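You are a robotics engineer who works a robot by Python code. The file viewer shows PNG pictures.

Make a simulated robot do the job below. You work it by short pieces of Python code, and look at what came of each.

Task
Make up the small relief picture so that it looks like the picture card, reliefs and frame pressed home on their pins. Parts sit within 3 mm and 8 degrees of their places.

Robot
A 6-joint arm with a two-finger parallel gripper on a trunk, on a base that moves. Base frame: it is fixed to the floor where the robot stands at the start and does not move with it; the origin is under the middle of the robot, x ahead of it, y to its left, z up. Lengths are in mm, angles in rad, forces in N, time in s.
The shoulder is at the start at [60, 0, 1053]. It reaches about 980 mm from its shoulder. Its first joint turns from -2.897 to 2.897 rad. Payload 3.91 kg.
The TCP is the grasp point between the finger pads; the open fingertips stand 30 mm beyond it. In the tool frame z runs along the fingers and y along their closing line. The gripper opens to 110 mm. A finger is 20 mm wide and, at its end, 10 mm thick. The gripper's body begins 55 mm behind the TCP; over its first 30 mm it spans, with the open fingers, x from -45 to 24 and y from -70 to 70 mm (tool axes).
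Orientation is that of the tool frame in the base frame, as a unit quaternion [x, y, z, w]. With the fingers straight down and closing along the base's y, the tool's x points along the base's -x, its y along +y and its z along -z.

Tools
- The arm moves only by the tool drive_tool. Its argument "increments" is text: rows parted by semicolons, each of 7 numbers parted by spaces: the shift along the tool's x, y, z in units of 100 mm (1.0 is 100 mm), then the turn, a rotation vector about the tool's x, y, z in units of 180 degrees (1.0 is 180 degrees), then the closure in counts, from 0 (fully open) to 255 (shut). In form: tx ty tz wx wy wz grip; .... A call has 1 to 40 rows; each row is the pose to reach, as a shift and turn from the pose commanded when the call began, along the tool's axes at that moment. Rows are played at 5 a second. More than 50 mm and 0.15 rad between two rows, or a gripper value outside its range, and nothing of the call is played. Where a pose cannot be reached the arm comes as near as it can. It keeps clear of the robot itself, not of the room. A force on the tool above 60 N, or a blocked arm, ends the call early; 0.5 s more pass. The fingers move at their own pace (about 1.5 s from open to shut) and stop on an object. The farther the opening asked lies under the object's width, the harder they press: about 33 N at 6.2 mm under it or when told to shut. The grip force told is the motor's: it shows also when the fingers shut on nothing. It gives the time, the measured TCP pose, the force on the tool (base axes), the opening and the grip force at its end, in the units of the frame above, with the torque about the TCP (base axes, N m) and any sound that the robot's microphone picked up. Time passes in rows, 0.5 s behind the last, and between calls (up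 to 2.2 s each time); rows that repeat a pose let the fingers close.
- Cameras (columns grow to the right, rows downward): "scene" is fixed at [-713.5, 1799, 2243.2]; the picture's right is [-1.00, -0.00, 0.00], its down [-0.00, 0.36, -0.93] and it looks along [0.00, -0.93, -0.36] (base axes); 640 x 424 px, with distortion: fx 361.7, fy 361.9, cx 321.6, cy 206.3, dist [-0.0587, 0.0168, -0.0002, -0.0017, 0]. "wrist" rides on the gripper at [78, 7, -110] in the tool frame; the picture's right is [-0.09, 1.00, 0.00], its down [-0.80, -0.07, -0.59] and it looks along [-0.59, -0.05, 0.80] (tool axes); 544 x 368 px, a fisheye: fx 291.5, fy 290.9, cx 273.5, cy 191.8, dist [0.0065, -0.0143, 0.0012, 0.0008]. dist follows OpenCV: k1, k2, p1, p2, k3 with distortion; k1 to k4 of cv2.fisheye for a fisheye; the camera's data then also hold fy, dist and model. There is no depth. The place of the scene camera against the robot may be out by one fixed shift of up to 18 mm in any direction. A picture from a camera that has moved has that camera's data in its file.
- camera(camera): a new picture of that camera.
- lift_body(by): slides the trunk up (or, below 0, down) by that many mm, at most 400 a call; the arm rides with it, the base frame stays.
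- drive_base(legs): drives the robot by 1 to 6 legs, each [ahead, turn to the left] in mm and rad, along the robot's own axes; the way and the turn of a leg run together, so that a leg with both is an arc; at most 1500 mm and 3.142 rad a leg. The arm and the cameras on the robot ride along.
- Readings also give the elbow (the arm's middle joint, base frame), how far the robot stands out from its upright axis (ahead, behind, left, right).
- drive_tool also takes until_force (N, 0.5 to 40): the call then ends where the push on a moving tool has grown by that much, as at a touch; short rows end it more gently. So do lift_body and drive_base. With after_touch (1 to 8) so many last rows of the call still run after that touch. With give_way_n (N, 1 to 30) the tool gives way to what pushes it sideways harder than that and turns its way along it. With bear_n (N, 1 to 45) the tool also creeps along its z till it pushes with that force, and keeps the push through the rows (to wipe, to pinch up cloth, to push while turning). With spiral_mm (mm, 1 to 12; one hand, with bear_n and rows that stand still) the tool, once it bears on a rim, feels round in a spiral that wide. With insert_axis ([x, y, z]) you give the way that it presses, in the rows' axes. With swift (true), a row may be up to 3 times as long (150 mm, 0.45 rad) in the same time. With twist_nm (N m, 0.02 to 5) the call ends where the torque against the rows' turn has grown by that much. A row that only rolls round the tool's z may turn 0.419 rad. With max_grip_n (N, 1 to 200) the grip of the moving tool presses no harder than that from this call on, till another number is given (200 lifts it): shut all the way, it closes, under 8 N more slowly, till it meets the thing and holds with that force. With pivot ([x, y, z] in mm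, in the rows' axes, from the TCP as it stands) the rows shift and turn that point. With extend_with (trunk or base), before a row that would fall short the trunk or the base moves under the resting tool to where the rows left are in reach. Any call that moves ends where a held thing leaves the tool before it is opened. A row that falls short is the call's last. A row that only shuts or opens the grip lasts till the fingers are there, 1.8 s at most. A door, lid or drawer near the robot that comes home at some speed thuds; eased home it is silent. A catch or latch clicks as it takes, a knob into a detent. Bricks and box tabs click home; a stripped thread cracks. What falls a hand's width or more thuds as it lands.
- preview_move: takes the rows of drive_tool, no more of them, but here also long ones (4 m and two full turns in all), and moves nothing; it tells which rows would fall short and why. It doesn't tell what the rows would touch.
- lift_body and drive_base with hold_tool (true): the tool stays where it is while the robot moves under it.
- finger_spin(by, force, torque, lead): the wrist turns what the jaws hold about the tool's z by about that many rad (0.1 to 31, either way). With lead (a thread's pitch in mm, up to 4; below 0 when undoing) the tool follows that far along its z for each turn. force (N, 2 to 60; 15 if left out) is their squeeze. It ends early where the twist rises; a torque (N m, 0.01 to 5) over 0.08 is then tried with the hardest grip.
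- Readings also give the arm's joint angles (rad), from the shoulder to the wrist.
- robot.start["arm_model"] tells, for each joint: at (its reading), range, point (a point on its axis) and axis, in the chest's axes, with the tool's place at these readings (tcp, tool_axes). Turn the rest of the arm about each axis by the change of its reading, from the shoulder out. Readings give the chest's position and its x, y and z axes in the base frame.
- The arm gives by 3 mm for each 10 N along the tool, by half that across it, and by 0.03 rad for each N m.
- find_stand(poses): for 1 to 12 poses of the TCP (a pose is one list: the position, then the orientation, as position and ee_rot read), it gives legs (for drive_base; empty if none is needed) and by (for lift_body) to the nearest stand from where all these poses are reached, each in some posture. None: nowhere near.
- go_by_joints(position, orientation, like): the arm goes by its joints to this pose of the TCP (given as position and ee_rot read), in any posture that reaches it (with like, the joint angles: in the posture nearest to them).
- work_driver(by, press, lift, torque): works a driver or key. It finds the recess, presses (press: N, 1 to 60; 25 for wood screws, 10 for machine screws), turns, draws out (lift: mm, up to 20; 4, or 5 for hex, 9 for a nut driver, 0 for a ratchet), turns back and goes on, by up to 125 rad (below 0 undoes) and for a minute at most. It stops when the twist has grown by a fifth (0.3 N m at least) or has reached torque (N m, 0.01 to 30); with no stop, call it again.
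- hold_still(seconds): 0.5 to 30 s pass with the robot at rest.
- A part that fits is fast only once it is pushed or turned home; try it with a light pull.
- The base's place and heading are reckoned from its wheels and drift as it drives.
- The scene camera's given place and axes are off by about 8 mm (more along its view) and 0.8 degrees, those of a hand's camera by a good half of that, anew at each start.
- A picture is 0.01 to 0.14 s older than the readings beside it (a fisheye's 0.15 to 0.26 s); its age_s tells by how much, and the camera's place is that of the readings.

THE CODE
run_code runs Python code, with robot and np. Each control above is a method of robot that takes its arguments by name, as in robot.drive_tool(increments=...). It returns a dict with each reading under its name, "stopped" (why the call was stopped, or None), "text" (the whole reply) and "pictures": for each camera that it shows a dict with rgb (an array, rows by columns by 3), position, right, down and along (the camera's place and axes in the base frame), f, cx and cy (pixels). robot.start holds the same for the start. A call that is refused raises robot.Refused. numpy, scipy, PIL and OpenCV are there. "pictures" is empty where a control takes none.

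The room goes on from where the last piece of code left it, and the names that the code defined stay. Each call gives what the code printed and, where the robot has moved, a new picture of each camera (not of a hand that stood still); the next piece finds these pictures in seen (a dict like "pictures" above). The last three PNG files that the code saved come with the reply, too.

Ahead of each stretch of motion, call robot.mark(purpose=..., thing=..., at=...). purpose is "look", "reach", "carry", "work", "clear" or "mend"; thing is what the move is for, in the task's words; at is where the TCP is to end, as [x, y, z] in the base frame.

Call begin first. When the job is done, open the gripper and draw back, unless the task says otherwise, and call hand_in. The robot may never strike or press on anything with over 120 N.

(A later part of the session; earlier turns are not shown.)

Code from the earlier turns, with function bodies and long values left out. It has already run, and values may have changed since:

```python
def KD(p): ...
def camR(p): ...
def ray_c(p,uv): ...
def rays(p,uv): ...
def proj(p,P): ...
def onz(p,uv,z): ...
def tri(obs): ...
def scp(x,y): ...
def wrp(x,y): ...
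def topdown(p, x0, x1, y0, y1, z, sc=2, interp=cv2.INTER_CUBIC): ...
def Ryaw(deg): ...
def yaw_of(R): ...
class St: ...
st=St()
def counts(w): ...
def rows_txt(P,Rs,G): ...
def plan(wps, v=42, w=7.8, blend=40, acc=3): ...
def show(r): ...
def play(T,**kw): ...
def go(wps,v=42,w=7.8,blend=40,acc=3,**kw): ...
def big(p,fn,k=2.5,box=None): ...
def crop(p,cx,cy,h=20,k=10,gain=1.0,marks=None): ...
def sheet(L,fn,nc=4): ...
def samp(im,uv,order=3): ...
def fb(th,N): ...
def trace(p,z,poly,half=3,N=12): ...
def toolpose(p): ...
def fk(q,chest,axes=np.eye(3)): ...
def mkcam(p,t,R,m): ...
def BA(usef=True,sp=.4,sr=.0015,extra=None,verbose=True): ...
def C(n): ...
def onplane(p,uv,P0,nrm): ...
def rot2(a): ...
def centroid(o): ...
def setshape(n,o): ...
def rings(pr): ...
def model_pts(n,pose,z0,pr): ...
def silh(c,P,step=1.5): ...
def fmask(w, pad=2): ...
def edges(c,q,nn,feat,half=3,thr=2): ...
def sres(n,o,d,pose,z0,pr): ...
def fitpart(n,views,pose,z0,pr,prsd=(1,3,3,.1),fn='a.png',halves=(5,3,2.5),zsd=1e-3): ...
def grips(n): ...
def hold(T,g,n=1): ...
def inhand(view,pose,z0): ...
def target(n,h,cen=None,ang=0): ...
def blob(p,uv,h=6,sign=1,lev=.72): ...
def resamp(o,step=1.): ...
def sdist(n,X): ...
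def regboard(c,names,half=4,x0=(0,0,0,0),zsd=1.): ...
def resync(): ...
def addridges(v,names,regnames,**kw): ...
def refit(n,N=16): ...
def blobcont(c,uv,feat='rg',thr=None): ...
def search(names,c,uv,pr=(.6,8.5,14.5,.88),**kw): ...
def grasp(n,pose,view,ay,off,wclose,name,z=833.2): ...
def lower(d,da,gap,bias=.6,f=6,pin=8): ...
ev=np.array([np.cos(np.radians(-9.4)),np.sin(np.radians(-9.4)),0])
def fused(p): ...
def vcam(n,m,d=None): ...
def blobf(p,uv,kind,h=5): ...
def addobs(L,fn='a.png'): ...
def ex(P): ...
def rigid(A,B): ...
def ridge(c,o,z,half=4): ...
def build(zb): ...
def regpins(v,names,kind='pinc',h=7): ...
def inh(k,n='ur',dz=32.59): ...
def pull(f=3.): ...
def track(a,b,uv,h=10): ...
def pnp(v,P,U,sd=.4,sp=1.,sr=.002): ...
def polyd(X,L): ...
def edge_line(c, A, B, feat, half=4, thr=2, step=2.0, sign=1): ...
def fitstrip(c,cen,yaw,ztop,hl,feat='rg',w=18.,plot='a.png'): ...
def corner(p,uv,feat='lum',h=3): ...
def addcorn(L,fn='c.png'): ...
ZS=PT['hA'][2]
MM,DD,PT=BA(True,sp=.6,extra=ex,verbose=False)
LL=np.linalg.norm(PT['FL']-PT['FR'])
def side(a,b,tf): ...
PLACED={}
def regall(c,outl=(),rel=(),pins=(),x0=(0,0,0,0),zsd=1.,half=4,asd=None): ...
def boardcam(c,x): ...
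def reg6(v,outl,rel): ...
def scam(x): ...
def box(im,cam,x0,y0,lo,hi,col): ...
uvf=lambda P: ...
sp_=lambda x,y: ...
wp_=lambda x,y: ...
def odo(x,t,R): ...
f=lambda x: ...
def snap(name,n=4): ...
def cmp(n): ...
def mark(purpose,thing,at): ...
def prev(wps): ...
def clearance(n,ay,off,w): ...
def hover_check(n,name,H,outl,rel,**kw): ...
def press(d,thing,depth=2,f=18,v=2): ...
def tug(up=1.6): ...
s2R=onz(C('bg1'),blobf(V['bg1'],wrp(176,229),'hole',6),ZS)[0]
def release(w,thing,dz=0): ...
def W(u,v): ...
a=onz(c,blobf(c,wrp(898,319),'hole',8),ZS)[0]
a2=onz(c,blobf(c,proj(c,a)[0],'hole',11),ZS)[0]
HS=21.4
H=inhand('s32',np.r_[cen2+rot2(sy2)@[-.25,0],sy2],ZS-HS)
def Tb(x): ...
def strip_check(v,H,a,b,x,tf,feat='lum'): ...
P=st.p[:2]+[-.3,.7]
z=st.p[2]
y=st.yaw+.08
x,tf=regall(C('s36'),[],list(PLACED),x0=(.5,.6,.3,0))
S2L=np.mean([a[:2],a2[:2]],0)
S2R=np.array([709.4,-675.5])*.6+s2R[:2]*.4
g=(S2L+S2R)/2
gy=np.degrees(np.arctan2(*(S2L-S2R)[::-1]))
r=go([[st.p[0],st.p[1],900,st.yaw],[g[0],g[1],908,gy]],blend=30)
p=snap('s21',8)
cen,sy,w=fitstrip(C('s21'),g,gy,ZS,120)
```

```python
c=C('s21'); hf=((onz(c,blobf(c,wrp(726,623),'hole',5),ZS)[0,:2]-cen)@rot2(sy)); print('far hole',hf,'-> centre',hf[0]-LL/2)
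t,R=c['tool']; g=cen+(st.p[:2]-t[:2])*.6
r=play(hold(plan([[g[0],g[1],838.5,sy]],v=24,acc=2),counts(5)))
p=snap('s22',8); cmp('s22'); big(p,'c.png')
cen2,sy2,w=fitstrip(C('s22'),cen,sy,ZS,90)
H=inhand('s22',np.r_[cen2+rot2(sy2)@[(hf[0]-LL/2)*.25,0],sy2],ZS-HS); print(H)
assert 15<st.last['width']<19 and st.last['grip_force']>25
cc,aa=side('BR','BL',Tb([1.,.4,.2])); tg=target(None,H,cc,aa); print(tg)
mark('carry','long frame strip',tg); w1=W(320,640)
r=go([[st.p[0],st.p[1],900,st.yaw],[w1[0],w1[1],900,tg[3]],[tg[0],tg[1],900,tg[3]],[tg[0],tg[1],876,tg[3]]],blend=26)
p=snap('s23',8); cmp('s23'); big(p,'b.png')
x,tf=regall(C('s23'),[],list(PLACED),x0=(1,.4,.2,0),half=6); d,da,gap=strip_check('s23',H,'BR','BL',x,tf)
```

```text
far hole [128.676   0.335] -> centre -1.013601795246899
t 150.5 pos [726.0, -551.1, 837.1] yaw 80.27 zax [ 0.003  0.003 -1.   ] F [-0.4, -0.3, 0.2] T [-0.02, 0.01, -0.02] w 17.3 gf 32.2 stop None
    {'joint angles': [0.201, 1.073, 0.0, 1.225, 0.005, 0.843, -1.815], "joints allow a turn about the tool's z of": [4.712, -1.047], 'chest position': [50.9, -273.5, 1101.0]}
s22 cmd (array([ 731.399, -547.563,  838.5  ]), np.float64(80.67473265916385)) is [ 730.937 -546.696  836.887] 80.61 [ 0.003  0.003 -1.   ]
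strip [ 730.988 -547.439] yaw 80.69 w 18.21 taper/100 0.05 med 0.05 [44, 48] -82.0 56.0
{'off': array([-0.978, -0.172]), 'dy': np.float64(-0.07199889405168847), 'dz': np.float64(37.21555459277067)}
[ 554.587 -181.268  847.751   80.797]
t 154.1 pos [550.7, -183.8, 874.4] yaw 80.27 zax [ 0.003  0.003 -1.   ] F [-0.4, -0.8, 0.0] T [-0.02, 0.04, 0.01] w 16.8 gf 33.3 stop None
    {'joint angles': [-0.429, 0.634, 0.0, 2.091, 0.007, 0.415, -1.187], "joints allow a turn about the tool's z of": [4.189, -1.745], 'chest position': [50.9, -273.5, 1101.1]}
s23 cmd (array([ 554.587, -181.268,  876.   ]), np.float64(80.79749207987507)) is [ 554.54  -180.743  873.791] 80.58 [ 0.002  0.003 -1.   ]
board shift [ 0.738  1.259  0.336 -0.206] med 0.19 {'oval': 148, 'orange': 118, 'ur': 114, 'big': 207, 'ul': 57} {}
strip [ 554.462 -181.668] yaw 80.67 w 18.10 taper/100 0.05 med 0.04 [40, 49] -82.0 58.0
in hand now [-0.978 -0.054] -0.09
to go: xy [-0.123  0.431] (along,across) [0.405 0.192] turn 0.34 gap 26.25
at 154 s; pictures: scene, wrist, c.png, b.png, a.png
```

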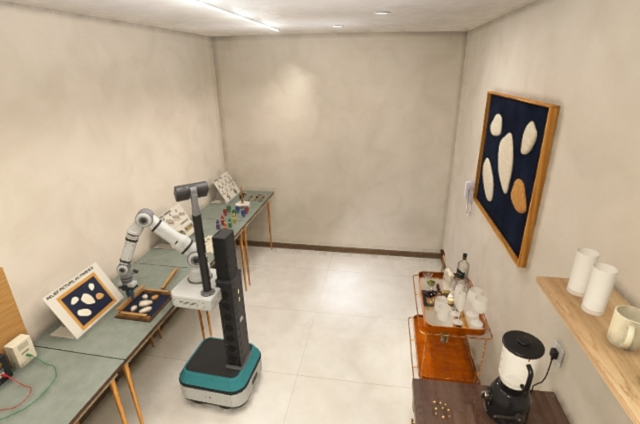

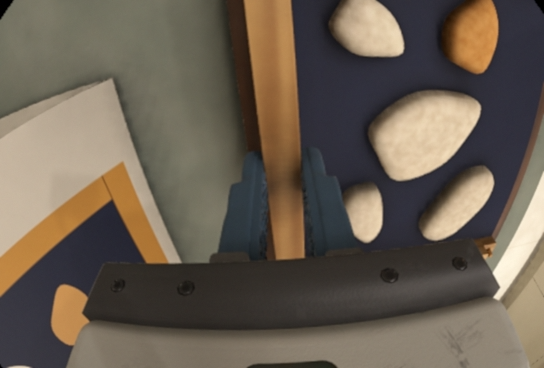

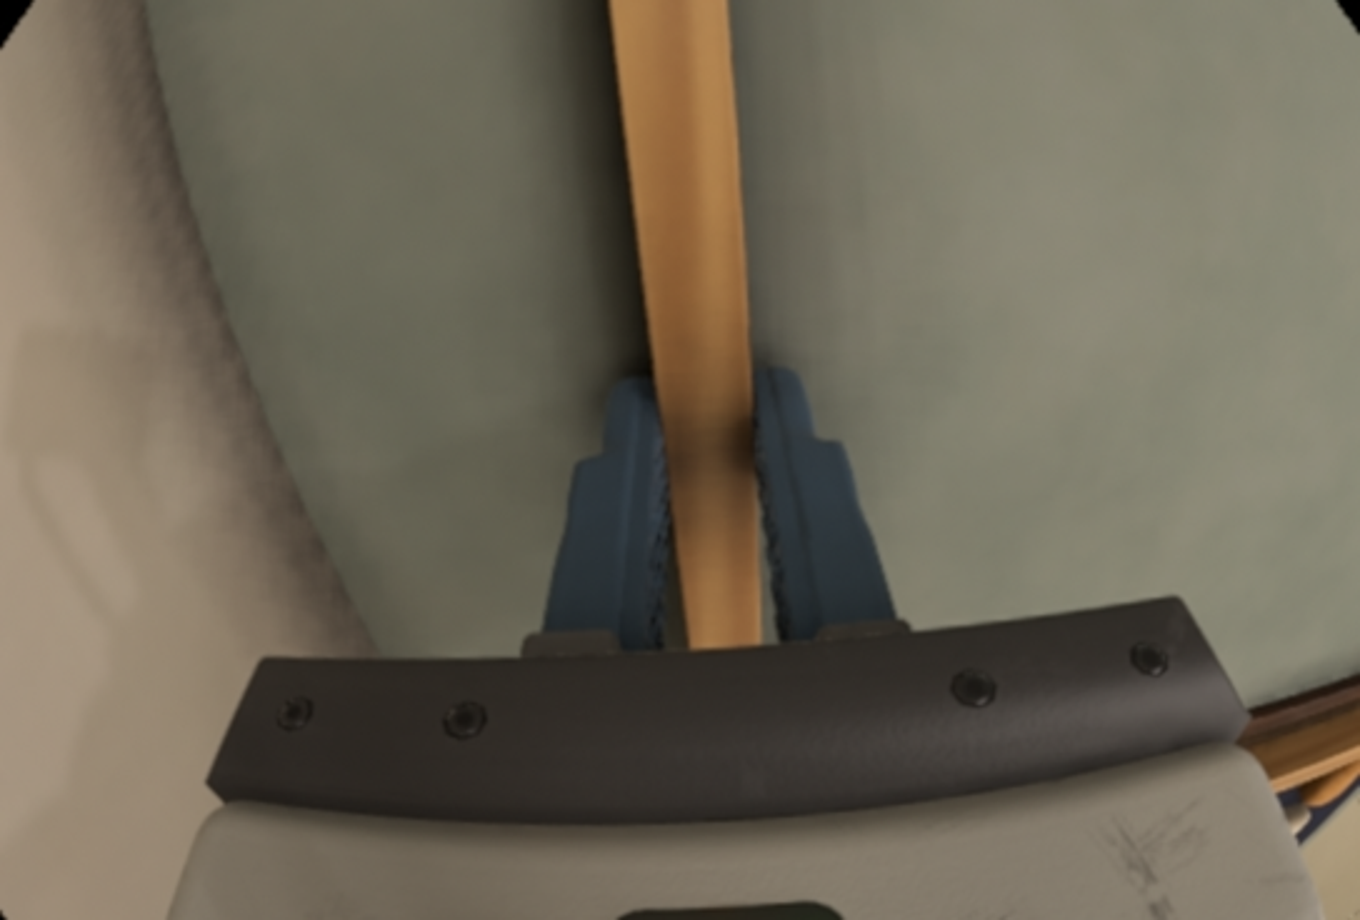

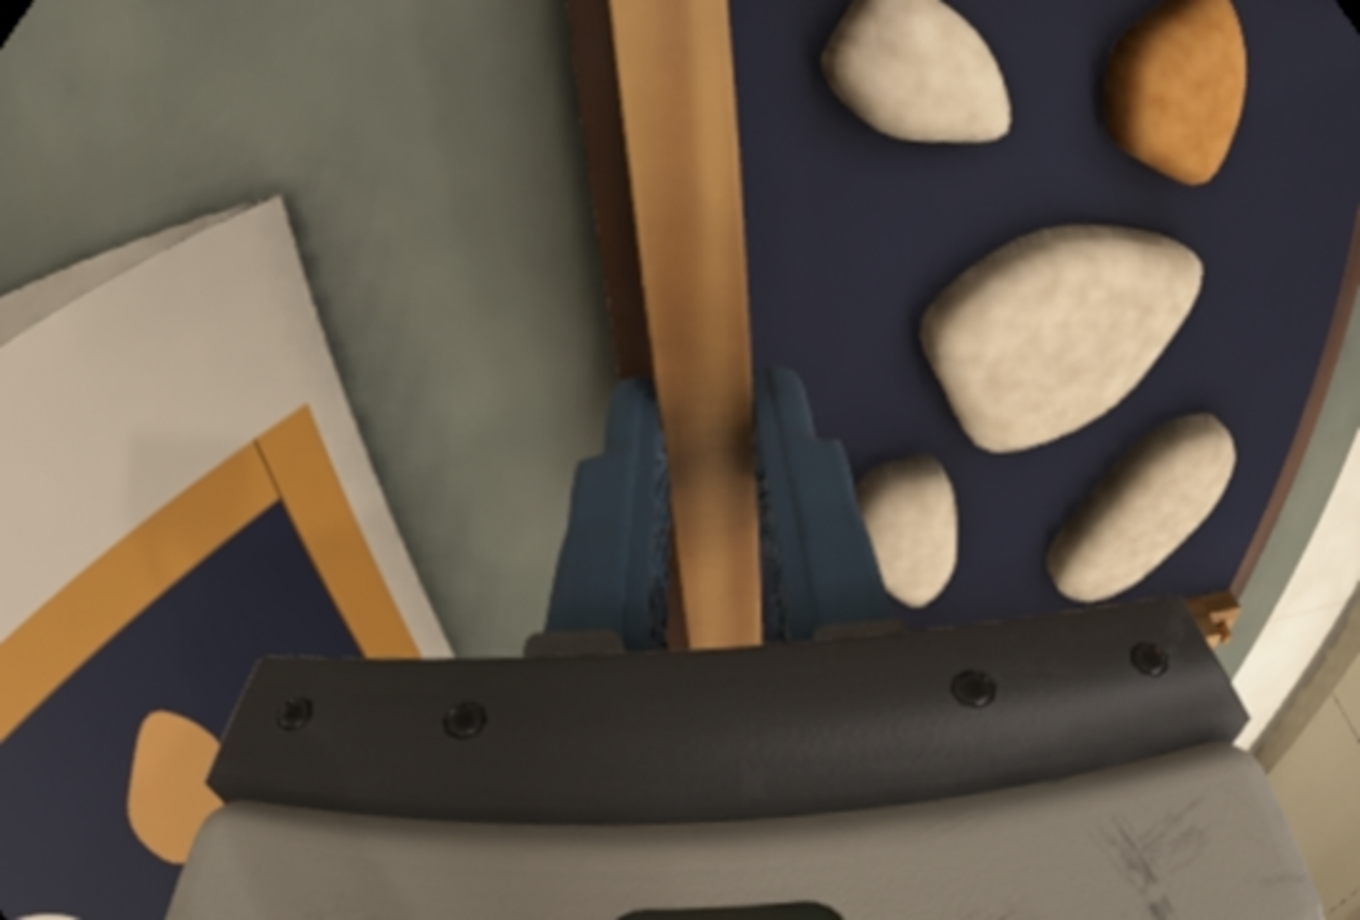

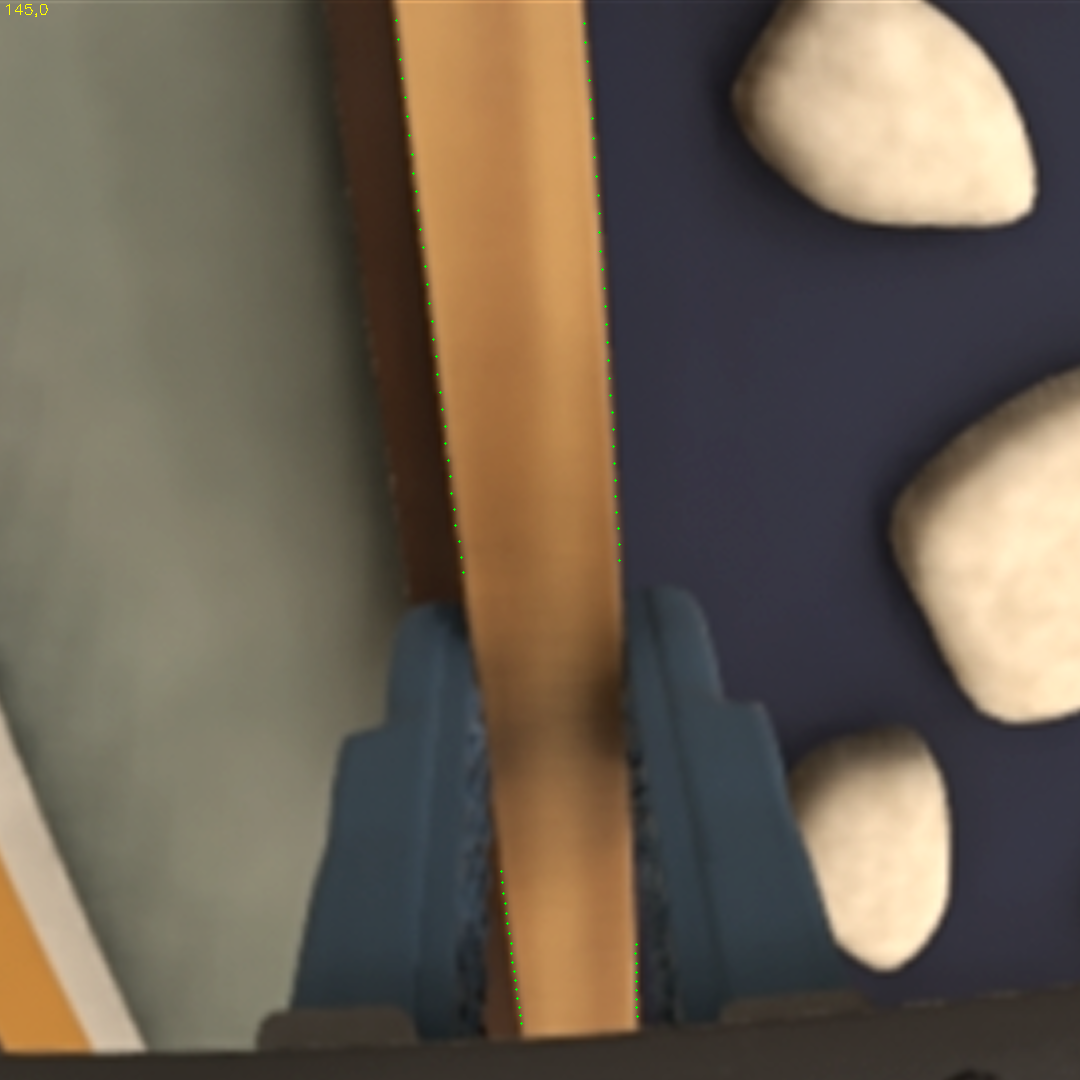

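```python
c=C('s23'); print('card check',proj(c,[PT['cF'],PT['cG']])-[corner(c,wrp(307,404),'rb'),corner(c,wrp(280,499))])
r=lower(d+ev[:2]*.3,da*.85,gap-1,bias=0,f=5,pin=13)
p=snap('s24',6); cmp('s24')
x,tf=regall(C('s24'),[],list(PLACED),x0=(1,.8,.3,0)); d,da,gap=strip_check('s24',H,'BR','BL',x,tf)
```

```text
card check [[ 0.238 -0.744]
 [ 0.201 -0.185]]
t 156.2 pos [552.7, -184.1, 858.6] yaw 80.92 zax [ 0.004  0.011 -1.   ] F [-1.0, -0.2, 1.0] T [0.3, -0.03, 0.02] w 16.8 gf 32.7 stop stopped in row 8: the force on the tool changed by as much as was asked; the commanded pose now lies on the row's line, as far along as the tool got
    {'joint angles': [-0.428, 0.67, 0.0, 2.084, 0.024, 0.38, -1.215], "joints allow a turn about the tool's z of": [4.189, -1.745], 'chest position': [50.7, -273.5, 1101.0], 'stopped in row 8': "the force on the tool changed by as much as was asked; the commanded pose now lies on the row's line, as far along as the tool got"}
STOPPED: commanded pose unknown
s24 cmd (array([ 554.76 , -180.886,  857.884]), np.float64(81.08228204358822)) is [ 556.314 -180.436  857.618] 81.14 [ 0.005  0.01  -1.   ]
board shift [ 0.772  1.149  0.339 -0.325] med 0.19 {'oval': 115, 'orange': 132, 'ur': 124, 'big': 218, 'ul': 53} {}
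strip [ 556.311 -181.27 ] yaw 81.28 w 18.12 taper/100 0.23 med 0.03 [40, 49] -82.0 58.0
in hand now [-0.978 -0.08 ] -0.13
to go: xy [-1.993 -0.21 ] (along,across) [-0.514  1.937] turn -0.27 gap 10.19
at 156 s; pictures: scene, wrist, a.png
```

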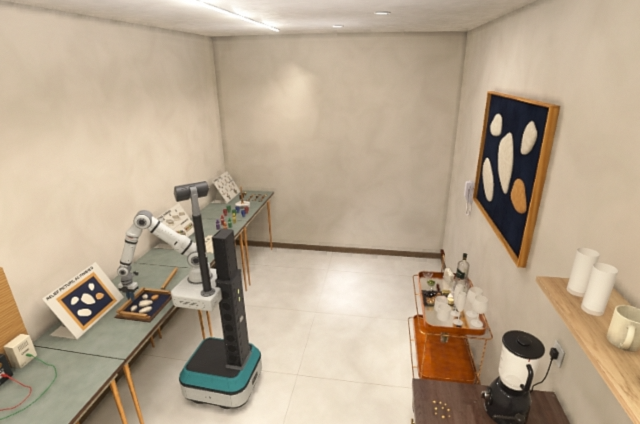

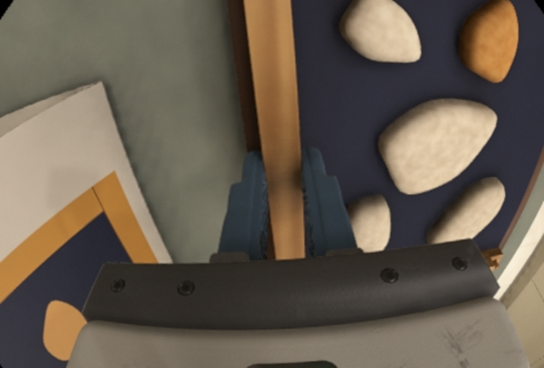

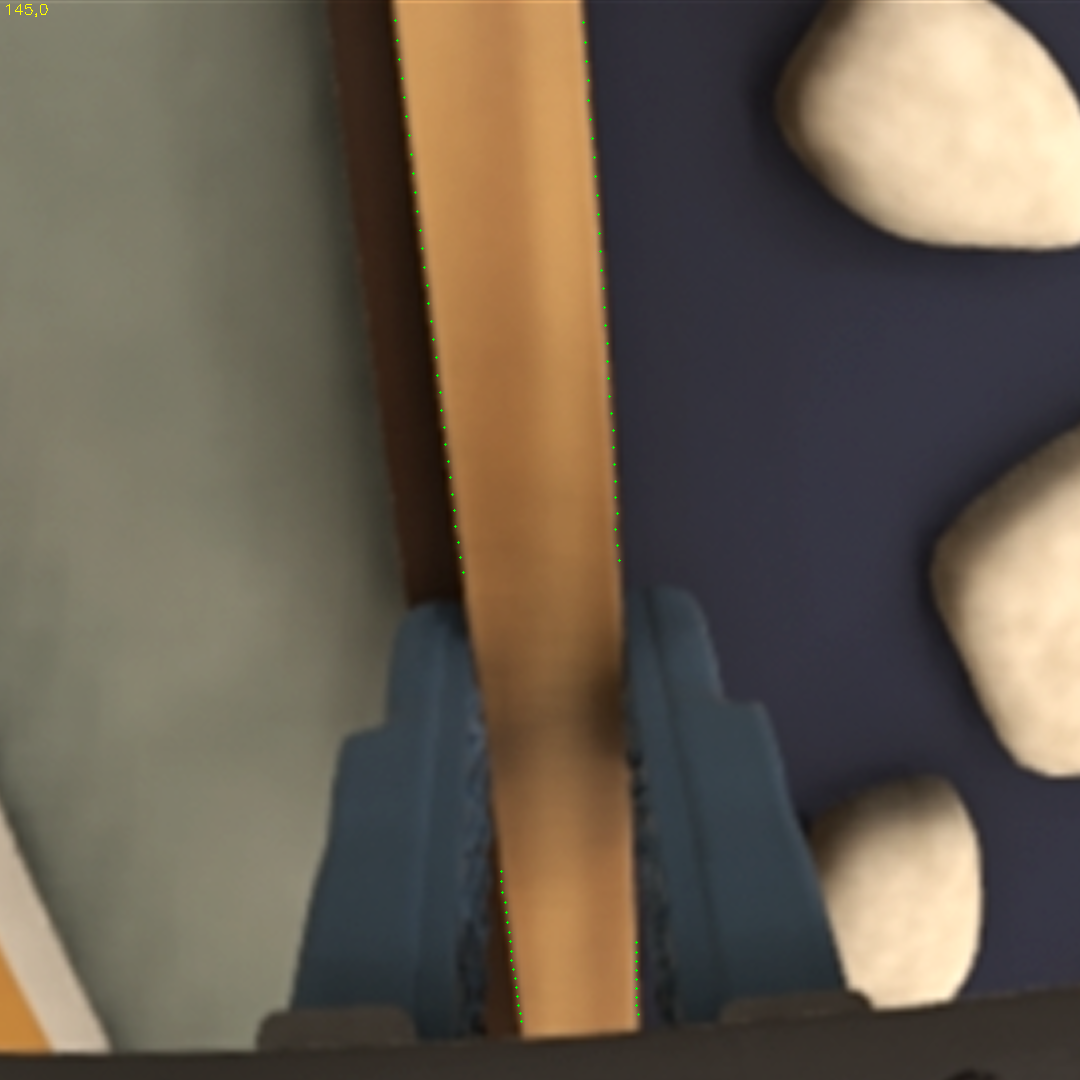

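```python
P=st.p[:2]+rot2(st.yaw)@[-1.0,1.3]
r=go([[P[0],P[1],st.p[2]+4.5,st.yaw-.2]],v=3,acc=1)
p=snap('s25',6); cmp('s25')
x,tf=regall(C('s25'),[],list(PLACED),x0=(1,.8,.3,0)); d,da,gap=strip_check('s25',H,'BR','BL',x,tf)
```

```text
t 157.3 pos [549.4, -185.0, 861.2] yaw 80.92 zax [ 0.     0.003 -1.   ] F [-0.1, -0.2, -0.4] T [-0.01, -0.02, -0.02] w 16.8 gf 32.7 stop None
    {'joint angles': [-0.429, 0.658, 0.0, 2.093, 0.007, 0.387, -1.196], "joints allow a turn about the tool's z of": [4.189, -1.745], 'chest position': [50.9, -273.4, 1101.0]}
s25 cmd (array([ 553.321, -181.672,  862.384]), np.float64(80.88228204358822)) is [ 553.077 -181.72   861.99 ] 81.14 [ 0.001  0.004 -1.   ]
board shift [0.416 0.96  0.337 0.883] med 0.19 {'oval': 115, 'orange': 135, 'ur': 128, 'big': 217, 'ul': 50} {}
strip [ 553.005 -182.644] yaw 81.28 w 18.13 taper/100 0.13 med 0.03 [40, 49] -82.0 58.0
in hand now [-0.978 -0.067] -0.14
to go: xy [1.035 1.101] (along,across) [ 1.248 -0.853] turn -0.27 gap 13.36
at 157 s; pictures: scene, wrist, a.png
```

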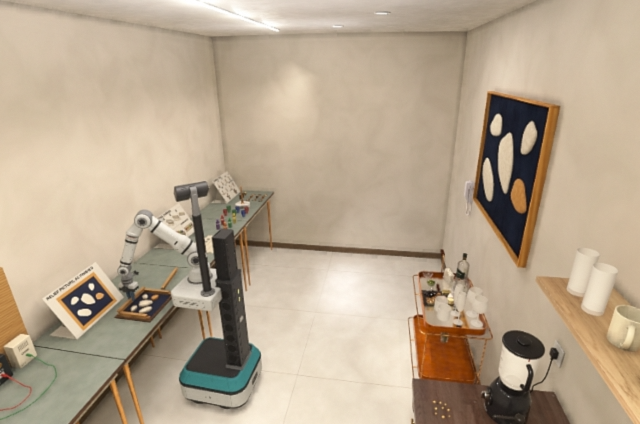

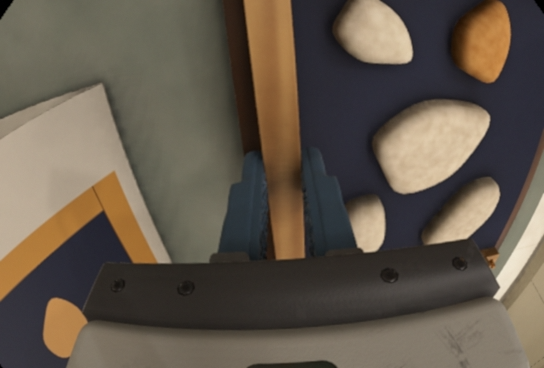

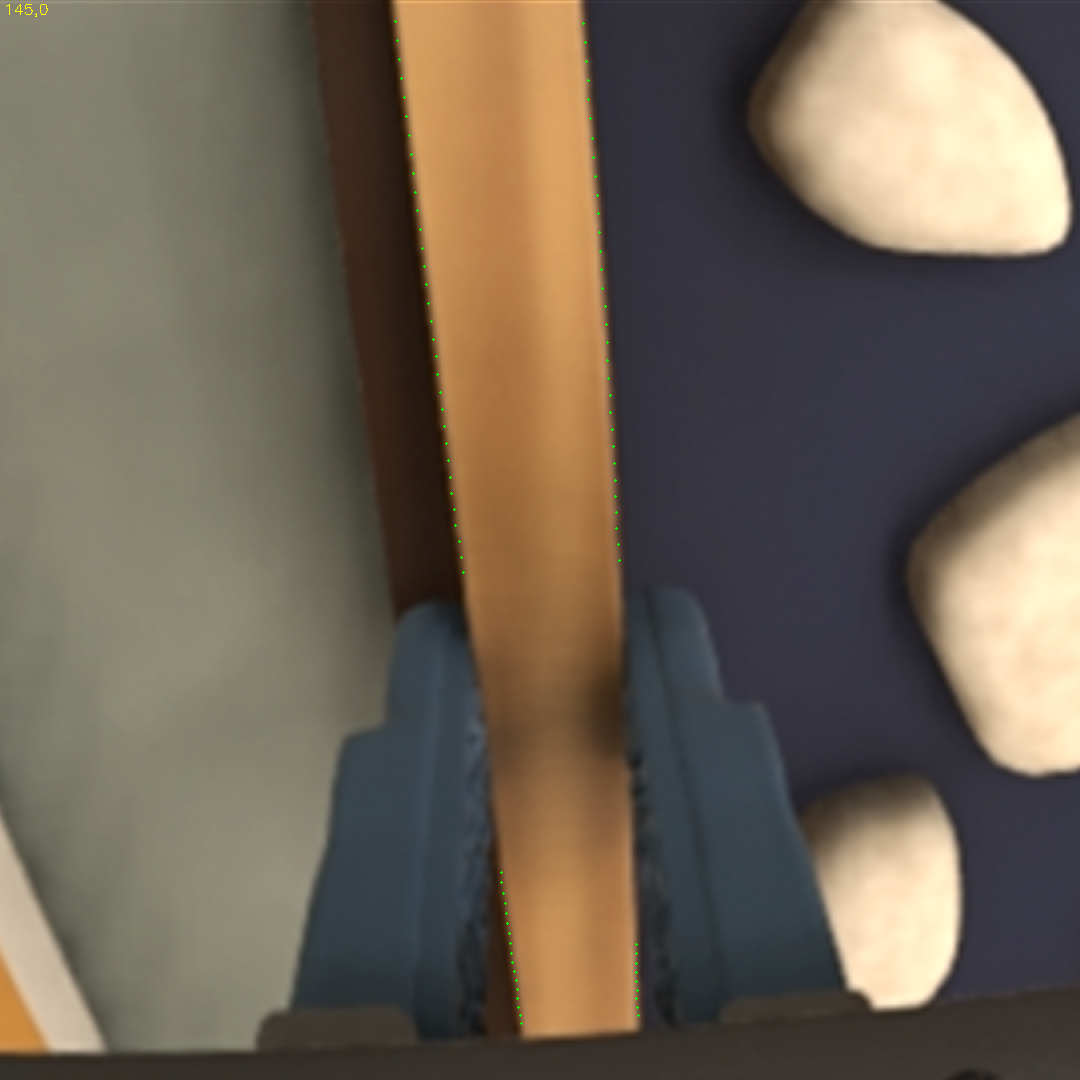

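```python
P=st.p[:2]+rot2(st.yaw)@[.3,0]; z=st.p[2]; y=st.yaw-.28
r=go([[P[0],P[1],z-1,y],[P[0],P[1],z-15,y]],v=2,blend=1,acc=1,until_force=4)
if r['stopped']: print(resync())
p=snap('s26',6); cmp('s26')
x,tf=regall(C('s26'),[],list(PLACED),x0=(1,.8,.3,0)); d,da,gap=strip_check('s26',H,'BR','BL',x,tf)
```

```text
t 158.4 pos [549.7, -184.4, 862.0] yaw 80.34 zax [ 0.     0.003 -1.   ] F [0.5, -0.4, -0.6] T [-0.01, 0.04, 0.02] w 16.8 gf 32.9 stop stopped in row 3: the force on the tool changed by as much as was asked; the commanded pose now lies on the row's line, as far along as the tool got
    {'joint angles': [-0.431, 0.661, 0.0, 2.091, 0.007, 0.386, -1.187], "joints allow a turn about the tool's z of": [4.189, -1.745], 'chest position': [50.9, -273.5, 1101.0], 'stopped in row 3': "the force on the tool changed by as much as was asked; the commanded pose now lies on the row's line, as far along as the tool got"}
STOPPED: commanded pose unknown
861.4452529807162
s26 cmd (array([ 553.368, -181.376,  861.445]), np.float64(80.60228204358822)) is [ 553.274 -181.152  861.179] 80.61 [ 0.002  0.003 -1.   ]
board shift [0.576 1.046 0.328 0.499] med 0.21 {'oval': 116, 'orange': 129, 'ur': 125, 'big': 218, 'ul': 53} {}
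strip [ 553.211 -182.081] yaw 80.75 w 18.13 taper/100 0.11 med 0.03 [39, 49] -82.0 58.0
in hand now [-0.978 -0.07 ] -0.14
to go: xy [0.966 0.619] (along,across) [ 0.768 -0.852] turn 0.25 gap 12.93
at 158 s; pictures: scene, wrist, a.png
```

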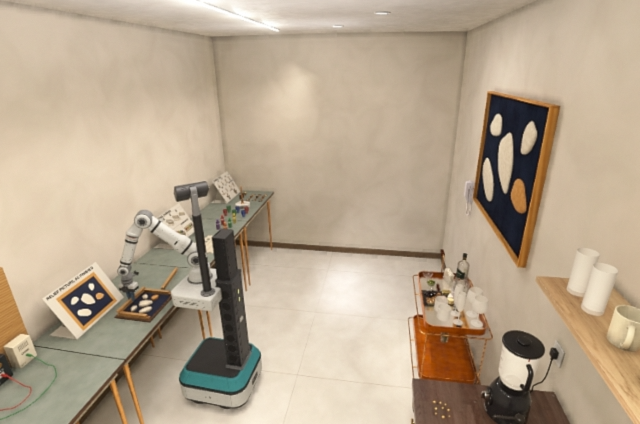

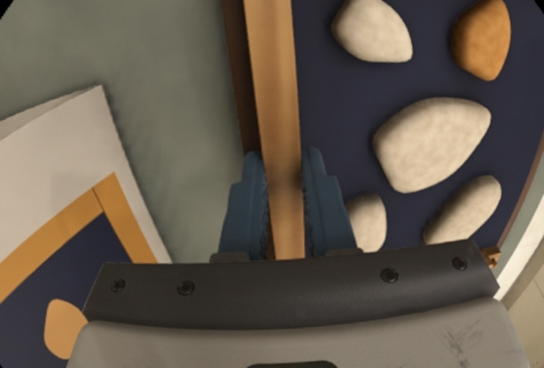

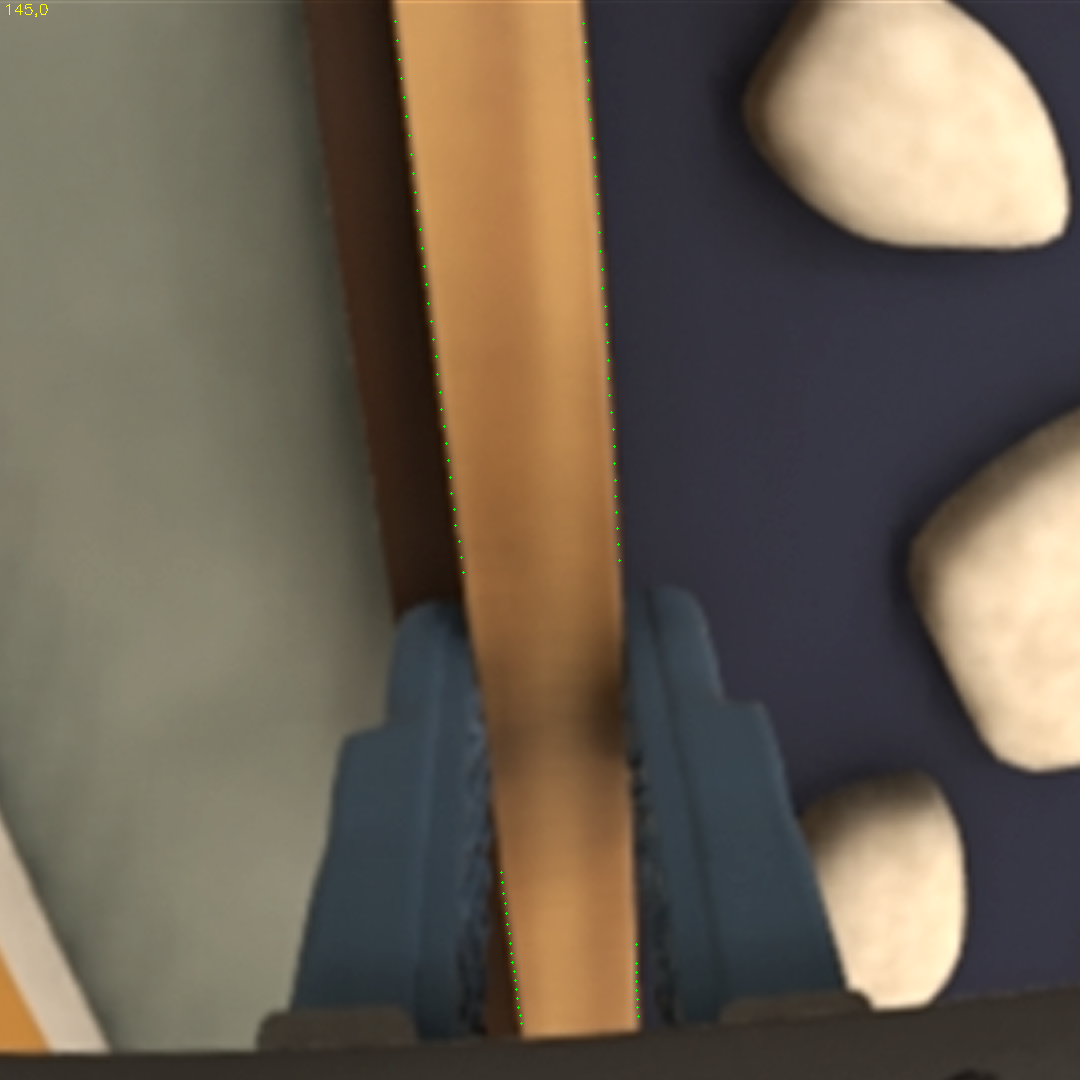

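```python
P=st.p[:2]+rot2(st.yaw)@[0,-.8]; z=st.p[2]; y=st.yaw+.14
T=np.array([[P[0],P[1],z,y,st.g]]*2+[[P[0],P[1],zz,y,st.g] for zz in z-np.arange(1,15,1.5)])
r=play(T,until_force=5)
if r['stopped']: print(resync())
p=snap('s27',6); cmp('s27')
x,tf=regall(C('s27'),[],list(PLACED),x0=(1,.8,.3,0)); d,da,gap=strip_check('s27',H,'BR','BL',x,tf)
```

```text
t 160.5 pos [550.2, -186.0, 858.6] yaw 80.35 zax [ 0.005  0.01  -1.   ] F [-0.3, -0.3, 0.2] T [0.08, 0.02, -0.02] w 16.8 gf 33.0 stop stopped in row 8: the force on the tool changed by as much as was asked; the commanded pose now lies on the row's line, as far along as the tool got
    {'joint angles': [-0.429, 0.667, 0.0, 2.093, 0.017, 0.372, -1.197], "joints allow a turn about the tool's z of": [4.189, -1.745], 'chest position': [50.9, -273.5, 1101.0], 'stopped in row 8': "the force on the tool changed by as much as was asked; the commanded pose now lies on the row's line, as far along as the tool got"}
STOPPED: commanded pose unknown
858.6611692947396
s27 cmd (array([ 554.158, -181.507,  858.661]), np.float64(80.74228204358822)) is [ 554.295 -181.926  858.395] 80.57 [ 0.007  0.009 -1.   ]
board shift [0.746 0.211 0.349 0.635] med 0.20 {'oval': 115, 'orange': 131, 'ur': 126, 'big': 220, 'ul': 51} {}
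strip [ 554.315 -182.784] yaw 80.69 w 18.14 taper/100 0.25 med 0.04 [39, 49] -82.0 58.0
in hand now [-0.978 -0.083] -0.12
to go: xy [-0.065  0.419] (along,across) [0.402 0.133] turn 0.33 gap 10.01
at 160 s; pictures: scene, wrist, a.png
```

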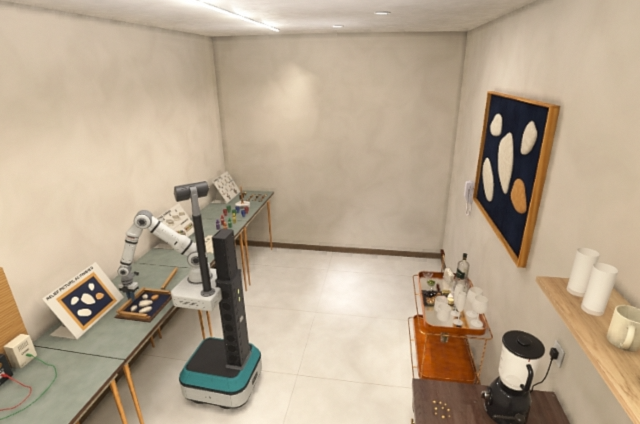

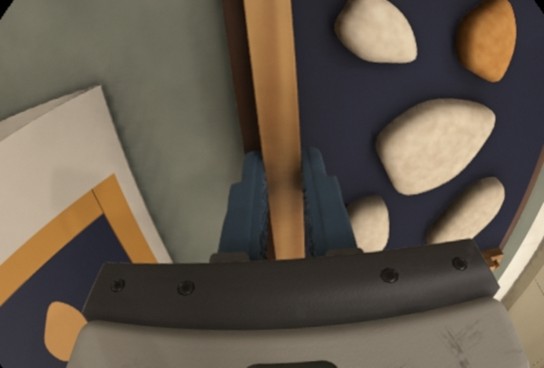

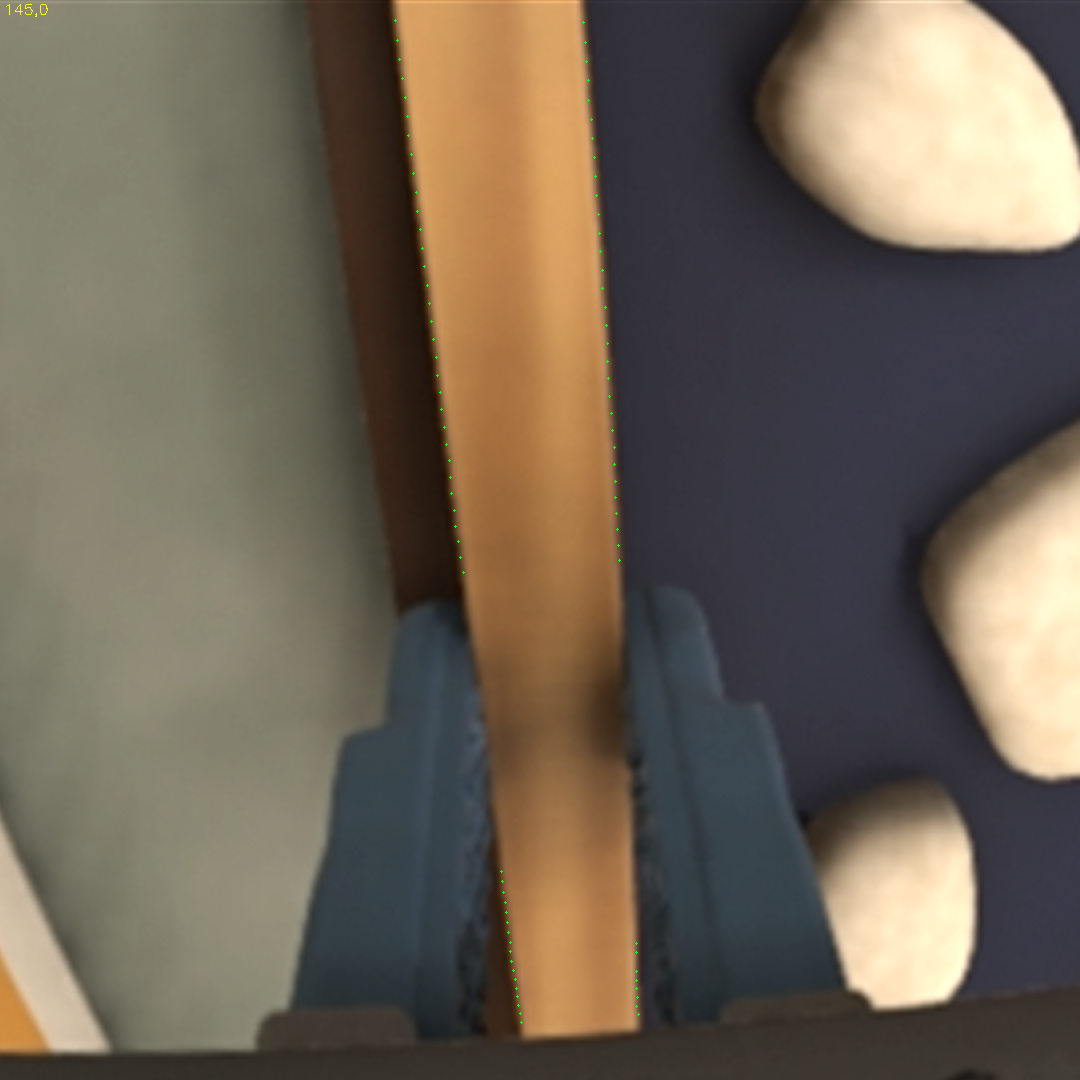

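```python
z=st.p[2]; y=st.yaw+.25; A=lambda a:st.p[:2]+rot2(st.yaw)@[a,0]
T=np.array([[*A(-.7),z,y,st.g],[*A(-1.4),z,y,st.g],[*A(-2.),z,y,st.g]]+[[*A(-2.),zz,y,st.g] for zz in z-np.arange(1,13,1.5)])
r=play(T,until_force=7)
if r['stopped']: print(resync())
p=snap('s28',6); cmp('s28')
x,tf=regall(C('s28'),[],list(PLACED),x0=(1,.3,.3,0)); d,da,gap=strip_check('s28',H,'BR','BL',x,tf)
```

```text
t 162.9 pos [550.8, -186.7, 848.7] yaw 80.67 zax [ 0.  0. -1.] F [0.1, 0.8, 7.0] T [0.02, -0.02, -0.09] w 16.8 gf 33.1 stop None
    {'joint angles': [-0.429, 0.693, 0.0, 2.084, -0.002, 0.365, -1.185], "joints allow a turn about the tool's z of": [4.189, -1.745], 'chest position': [51.0, -272.9, 1101.3], 'heard': 'snap'}
s28 cmd (array([ 553.836, -183.48 ,  847.161]), np.float64(80.99228204358822)) is [ 554.439 -182.047  848.762] 80.82 [-0. -0. -1.]
board shift [0.609 1.185 0.228 0.461] med 0.20 {'oval': 108, 'orange': 145, 'ur': 139, 'big': 226, 'ul': 43} {}
strip [ 554.331 -183.022] yaw 80.86 w 18.17 taper/100 0.13 med 0.03 [39, 48] -82.0 56.0
in hand now [-0.978 -0.051] -0.04
to go: xy [-0.11   1.599] (along,across) [1.56  0.364] turn 0.03 gap 0.55
at 163 s; pictures: scene, wrist, a.png
```

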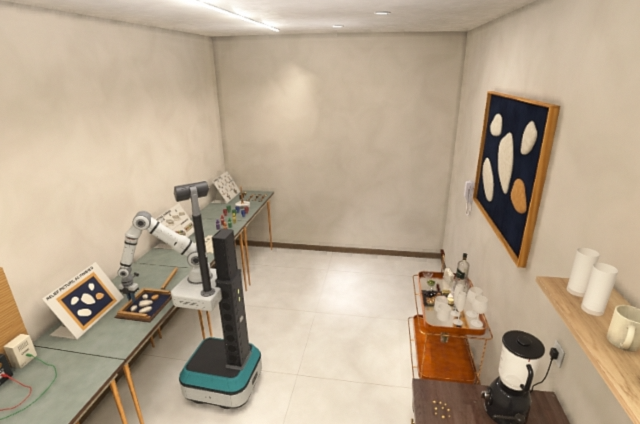

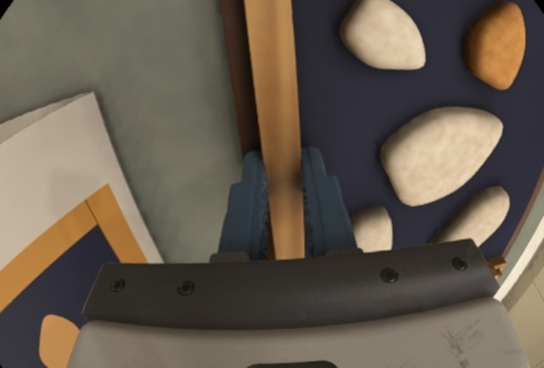

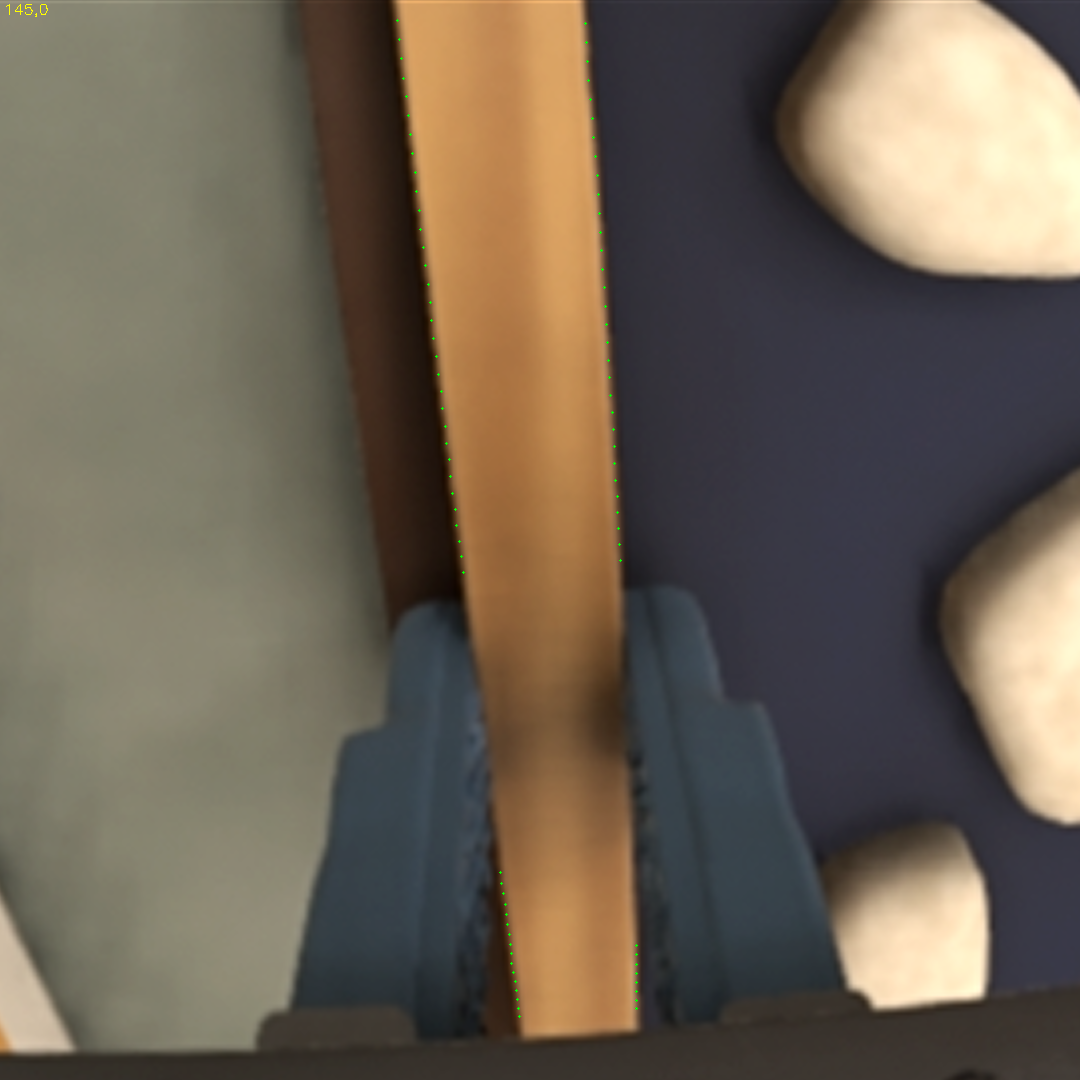

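```python
r=press(np.array([.2,.6]),'long frame strip',f=18)
p=snap('s29',4); cmp('s29')
x,tf=regall(C('s29'),[],list(PLACED),x0=(1,.8,.3,0)); strip_check('s29',H,'BR','BL',x,tf)
if r['stopped']:
    r=tug(2.+max(0,r['wrist_force'][2])*.3); p=snap('s2a',4); cmp('s2a')
    x,tf=regall(C('s2a'),[],list(PLACED),x0=(1,.8,.3,0)); strip_check('s2a',H,'BR','BL',x,tf)
cc,aa=side('FR','FL',tf); prev([[cc[0],cc[1],890,aa],[cc[0],cc[1],845,aa]])
```

```text
t 164.7 pos [550.9, -186.7, 848.7] yaw 80.67 zax [ 0.  0. -1.] F [-0.2, -0.1, 2.0] T [0.05, -0.09, -0.03] w 16.8 gf 33.0 stop stopped in row 6: the force on the tool changed by as much as was asked; the commanded pose now lies on the row's line, as far along as the tool got
    {'joint angles': [-0.429, 0.691, 0.0, 2.084, -0.002, 0.367, -1.185], "joints allow a turn about the tool's z of": [4.189, -1.745], 'chest position': [51.4, -272.9, 1100.8], 'stopped in row 6': "the force on the tool changed by as much as was asked; the commanded pose now lies on the row's line, as far along as the tool got"}
STOPPED: commanded pose unknown
sank -1.9 heard None
s29 cmd (array([ 554.036, -182.88 ,  849.095]), np.float64(80.99228204358822)) is [ 554.616 -182.067  848.828] 80.83 [-0. -0. -1.]
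board shift [0.791 1.162 0.225 0.661] med 0.19 {'oval': 108, 'orange': 146, 'ur': 139, 'big': 226, 'ul': 43} {}
strip [ 554.505 -183.042] yaw 80.86 w 18.16 taper/100 0.09 med 0.03 [39, 48] -82.0 56.0
in hand now [-0.978 -0.051] -0.03
to go: xy [-0.098  1.588] (along,across) [1.552 0.349] turn 0.03 gap 0.42
t 165.6 pos [550.5, -186.7, 848.8] yaw 80.67 zax [ 0.002  0.001 -1.   ] F [1.6, -0.7, -5.1] T [0.0, -0.1, -0.09] w 16.8 gf 33.0 stop None
    {'mean force': [1.32, 0.27, -5.28], 'joint angles': [-0.429, 0.689, 0.0, 2.087, -0.002, 0.363, -1.185], "joints allow a turn about the tool's z of": [4.189, -1.745], 'chest position': [52.7, -271.5, 1101.9]}
mean force [1.32, 0.27, -5.28] heard None
s2a cmd (array([ 554.036, -182.88 ,  851.695]), np.float64(80.99228204358822)) is [ 554.648 -181.631  849.305] 80.84 [ 0.001  0.    -1.   ]
board shift [0.855 1.628 0.222 0.883] med 0.19 {'oval': 108, 'orange': 145, 'ur': 138, 'big': 226, 'ul': 43} {}
strip [ 554.556 -182.601] yaw 80.87 w 18.15 taper/100 0.11 med 0.03 [39, 48] -82.0 56.0
in hand now [-0.978 -0.054] -0.03
to go: xy [-0.111  1.599] (along,across) [1.561 0.364] turn 0.03 gap 0.67
would fall short: row 7, 8, 9 (row 7: joint 3 at its end (1 is at the shoulder); short by 26.0 mm and 0.0 rad; the last pose is in reach with the trunk moved by 50.0 mm; with extend_with the robot looks for a place from which the rows are in reach)
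at 166 s; pictures: scene, wrist, a.png
```

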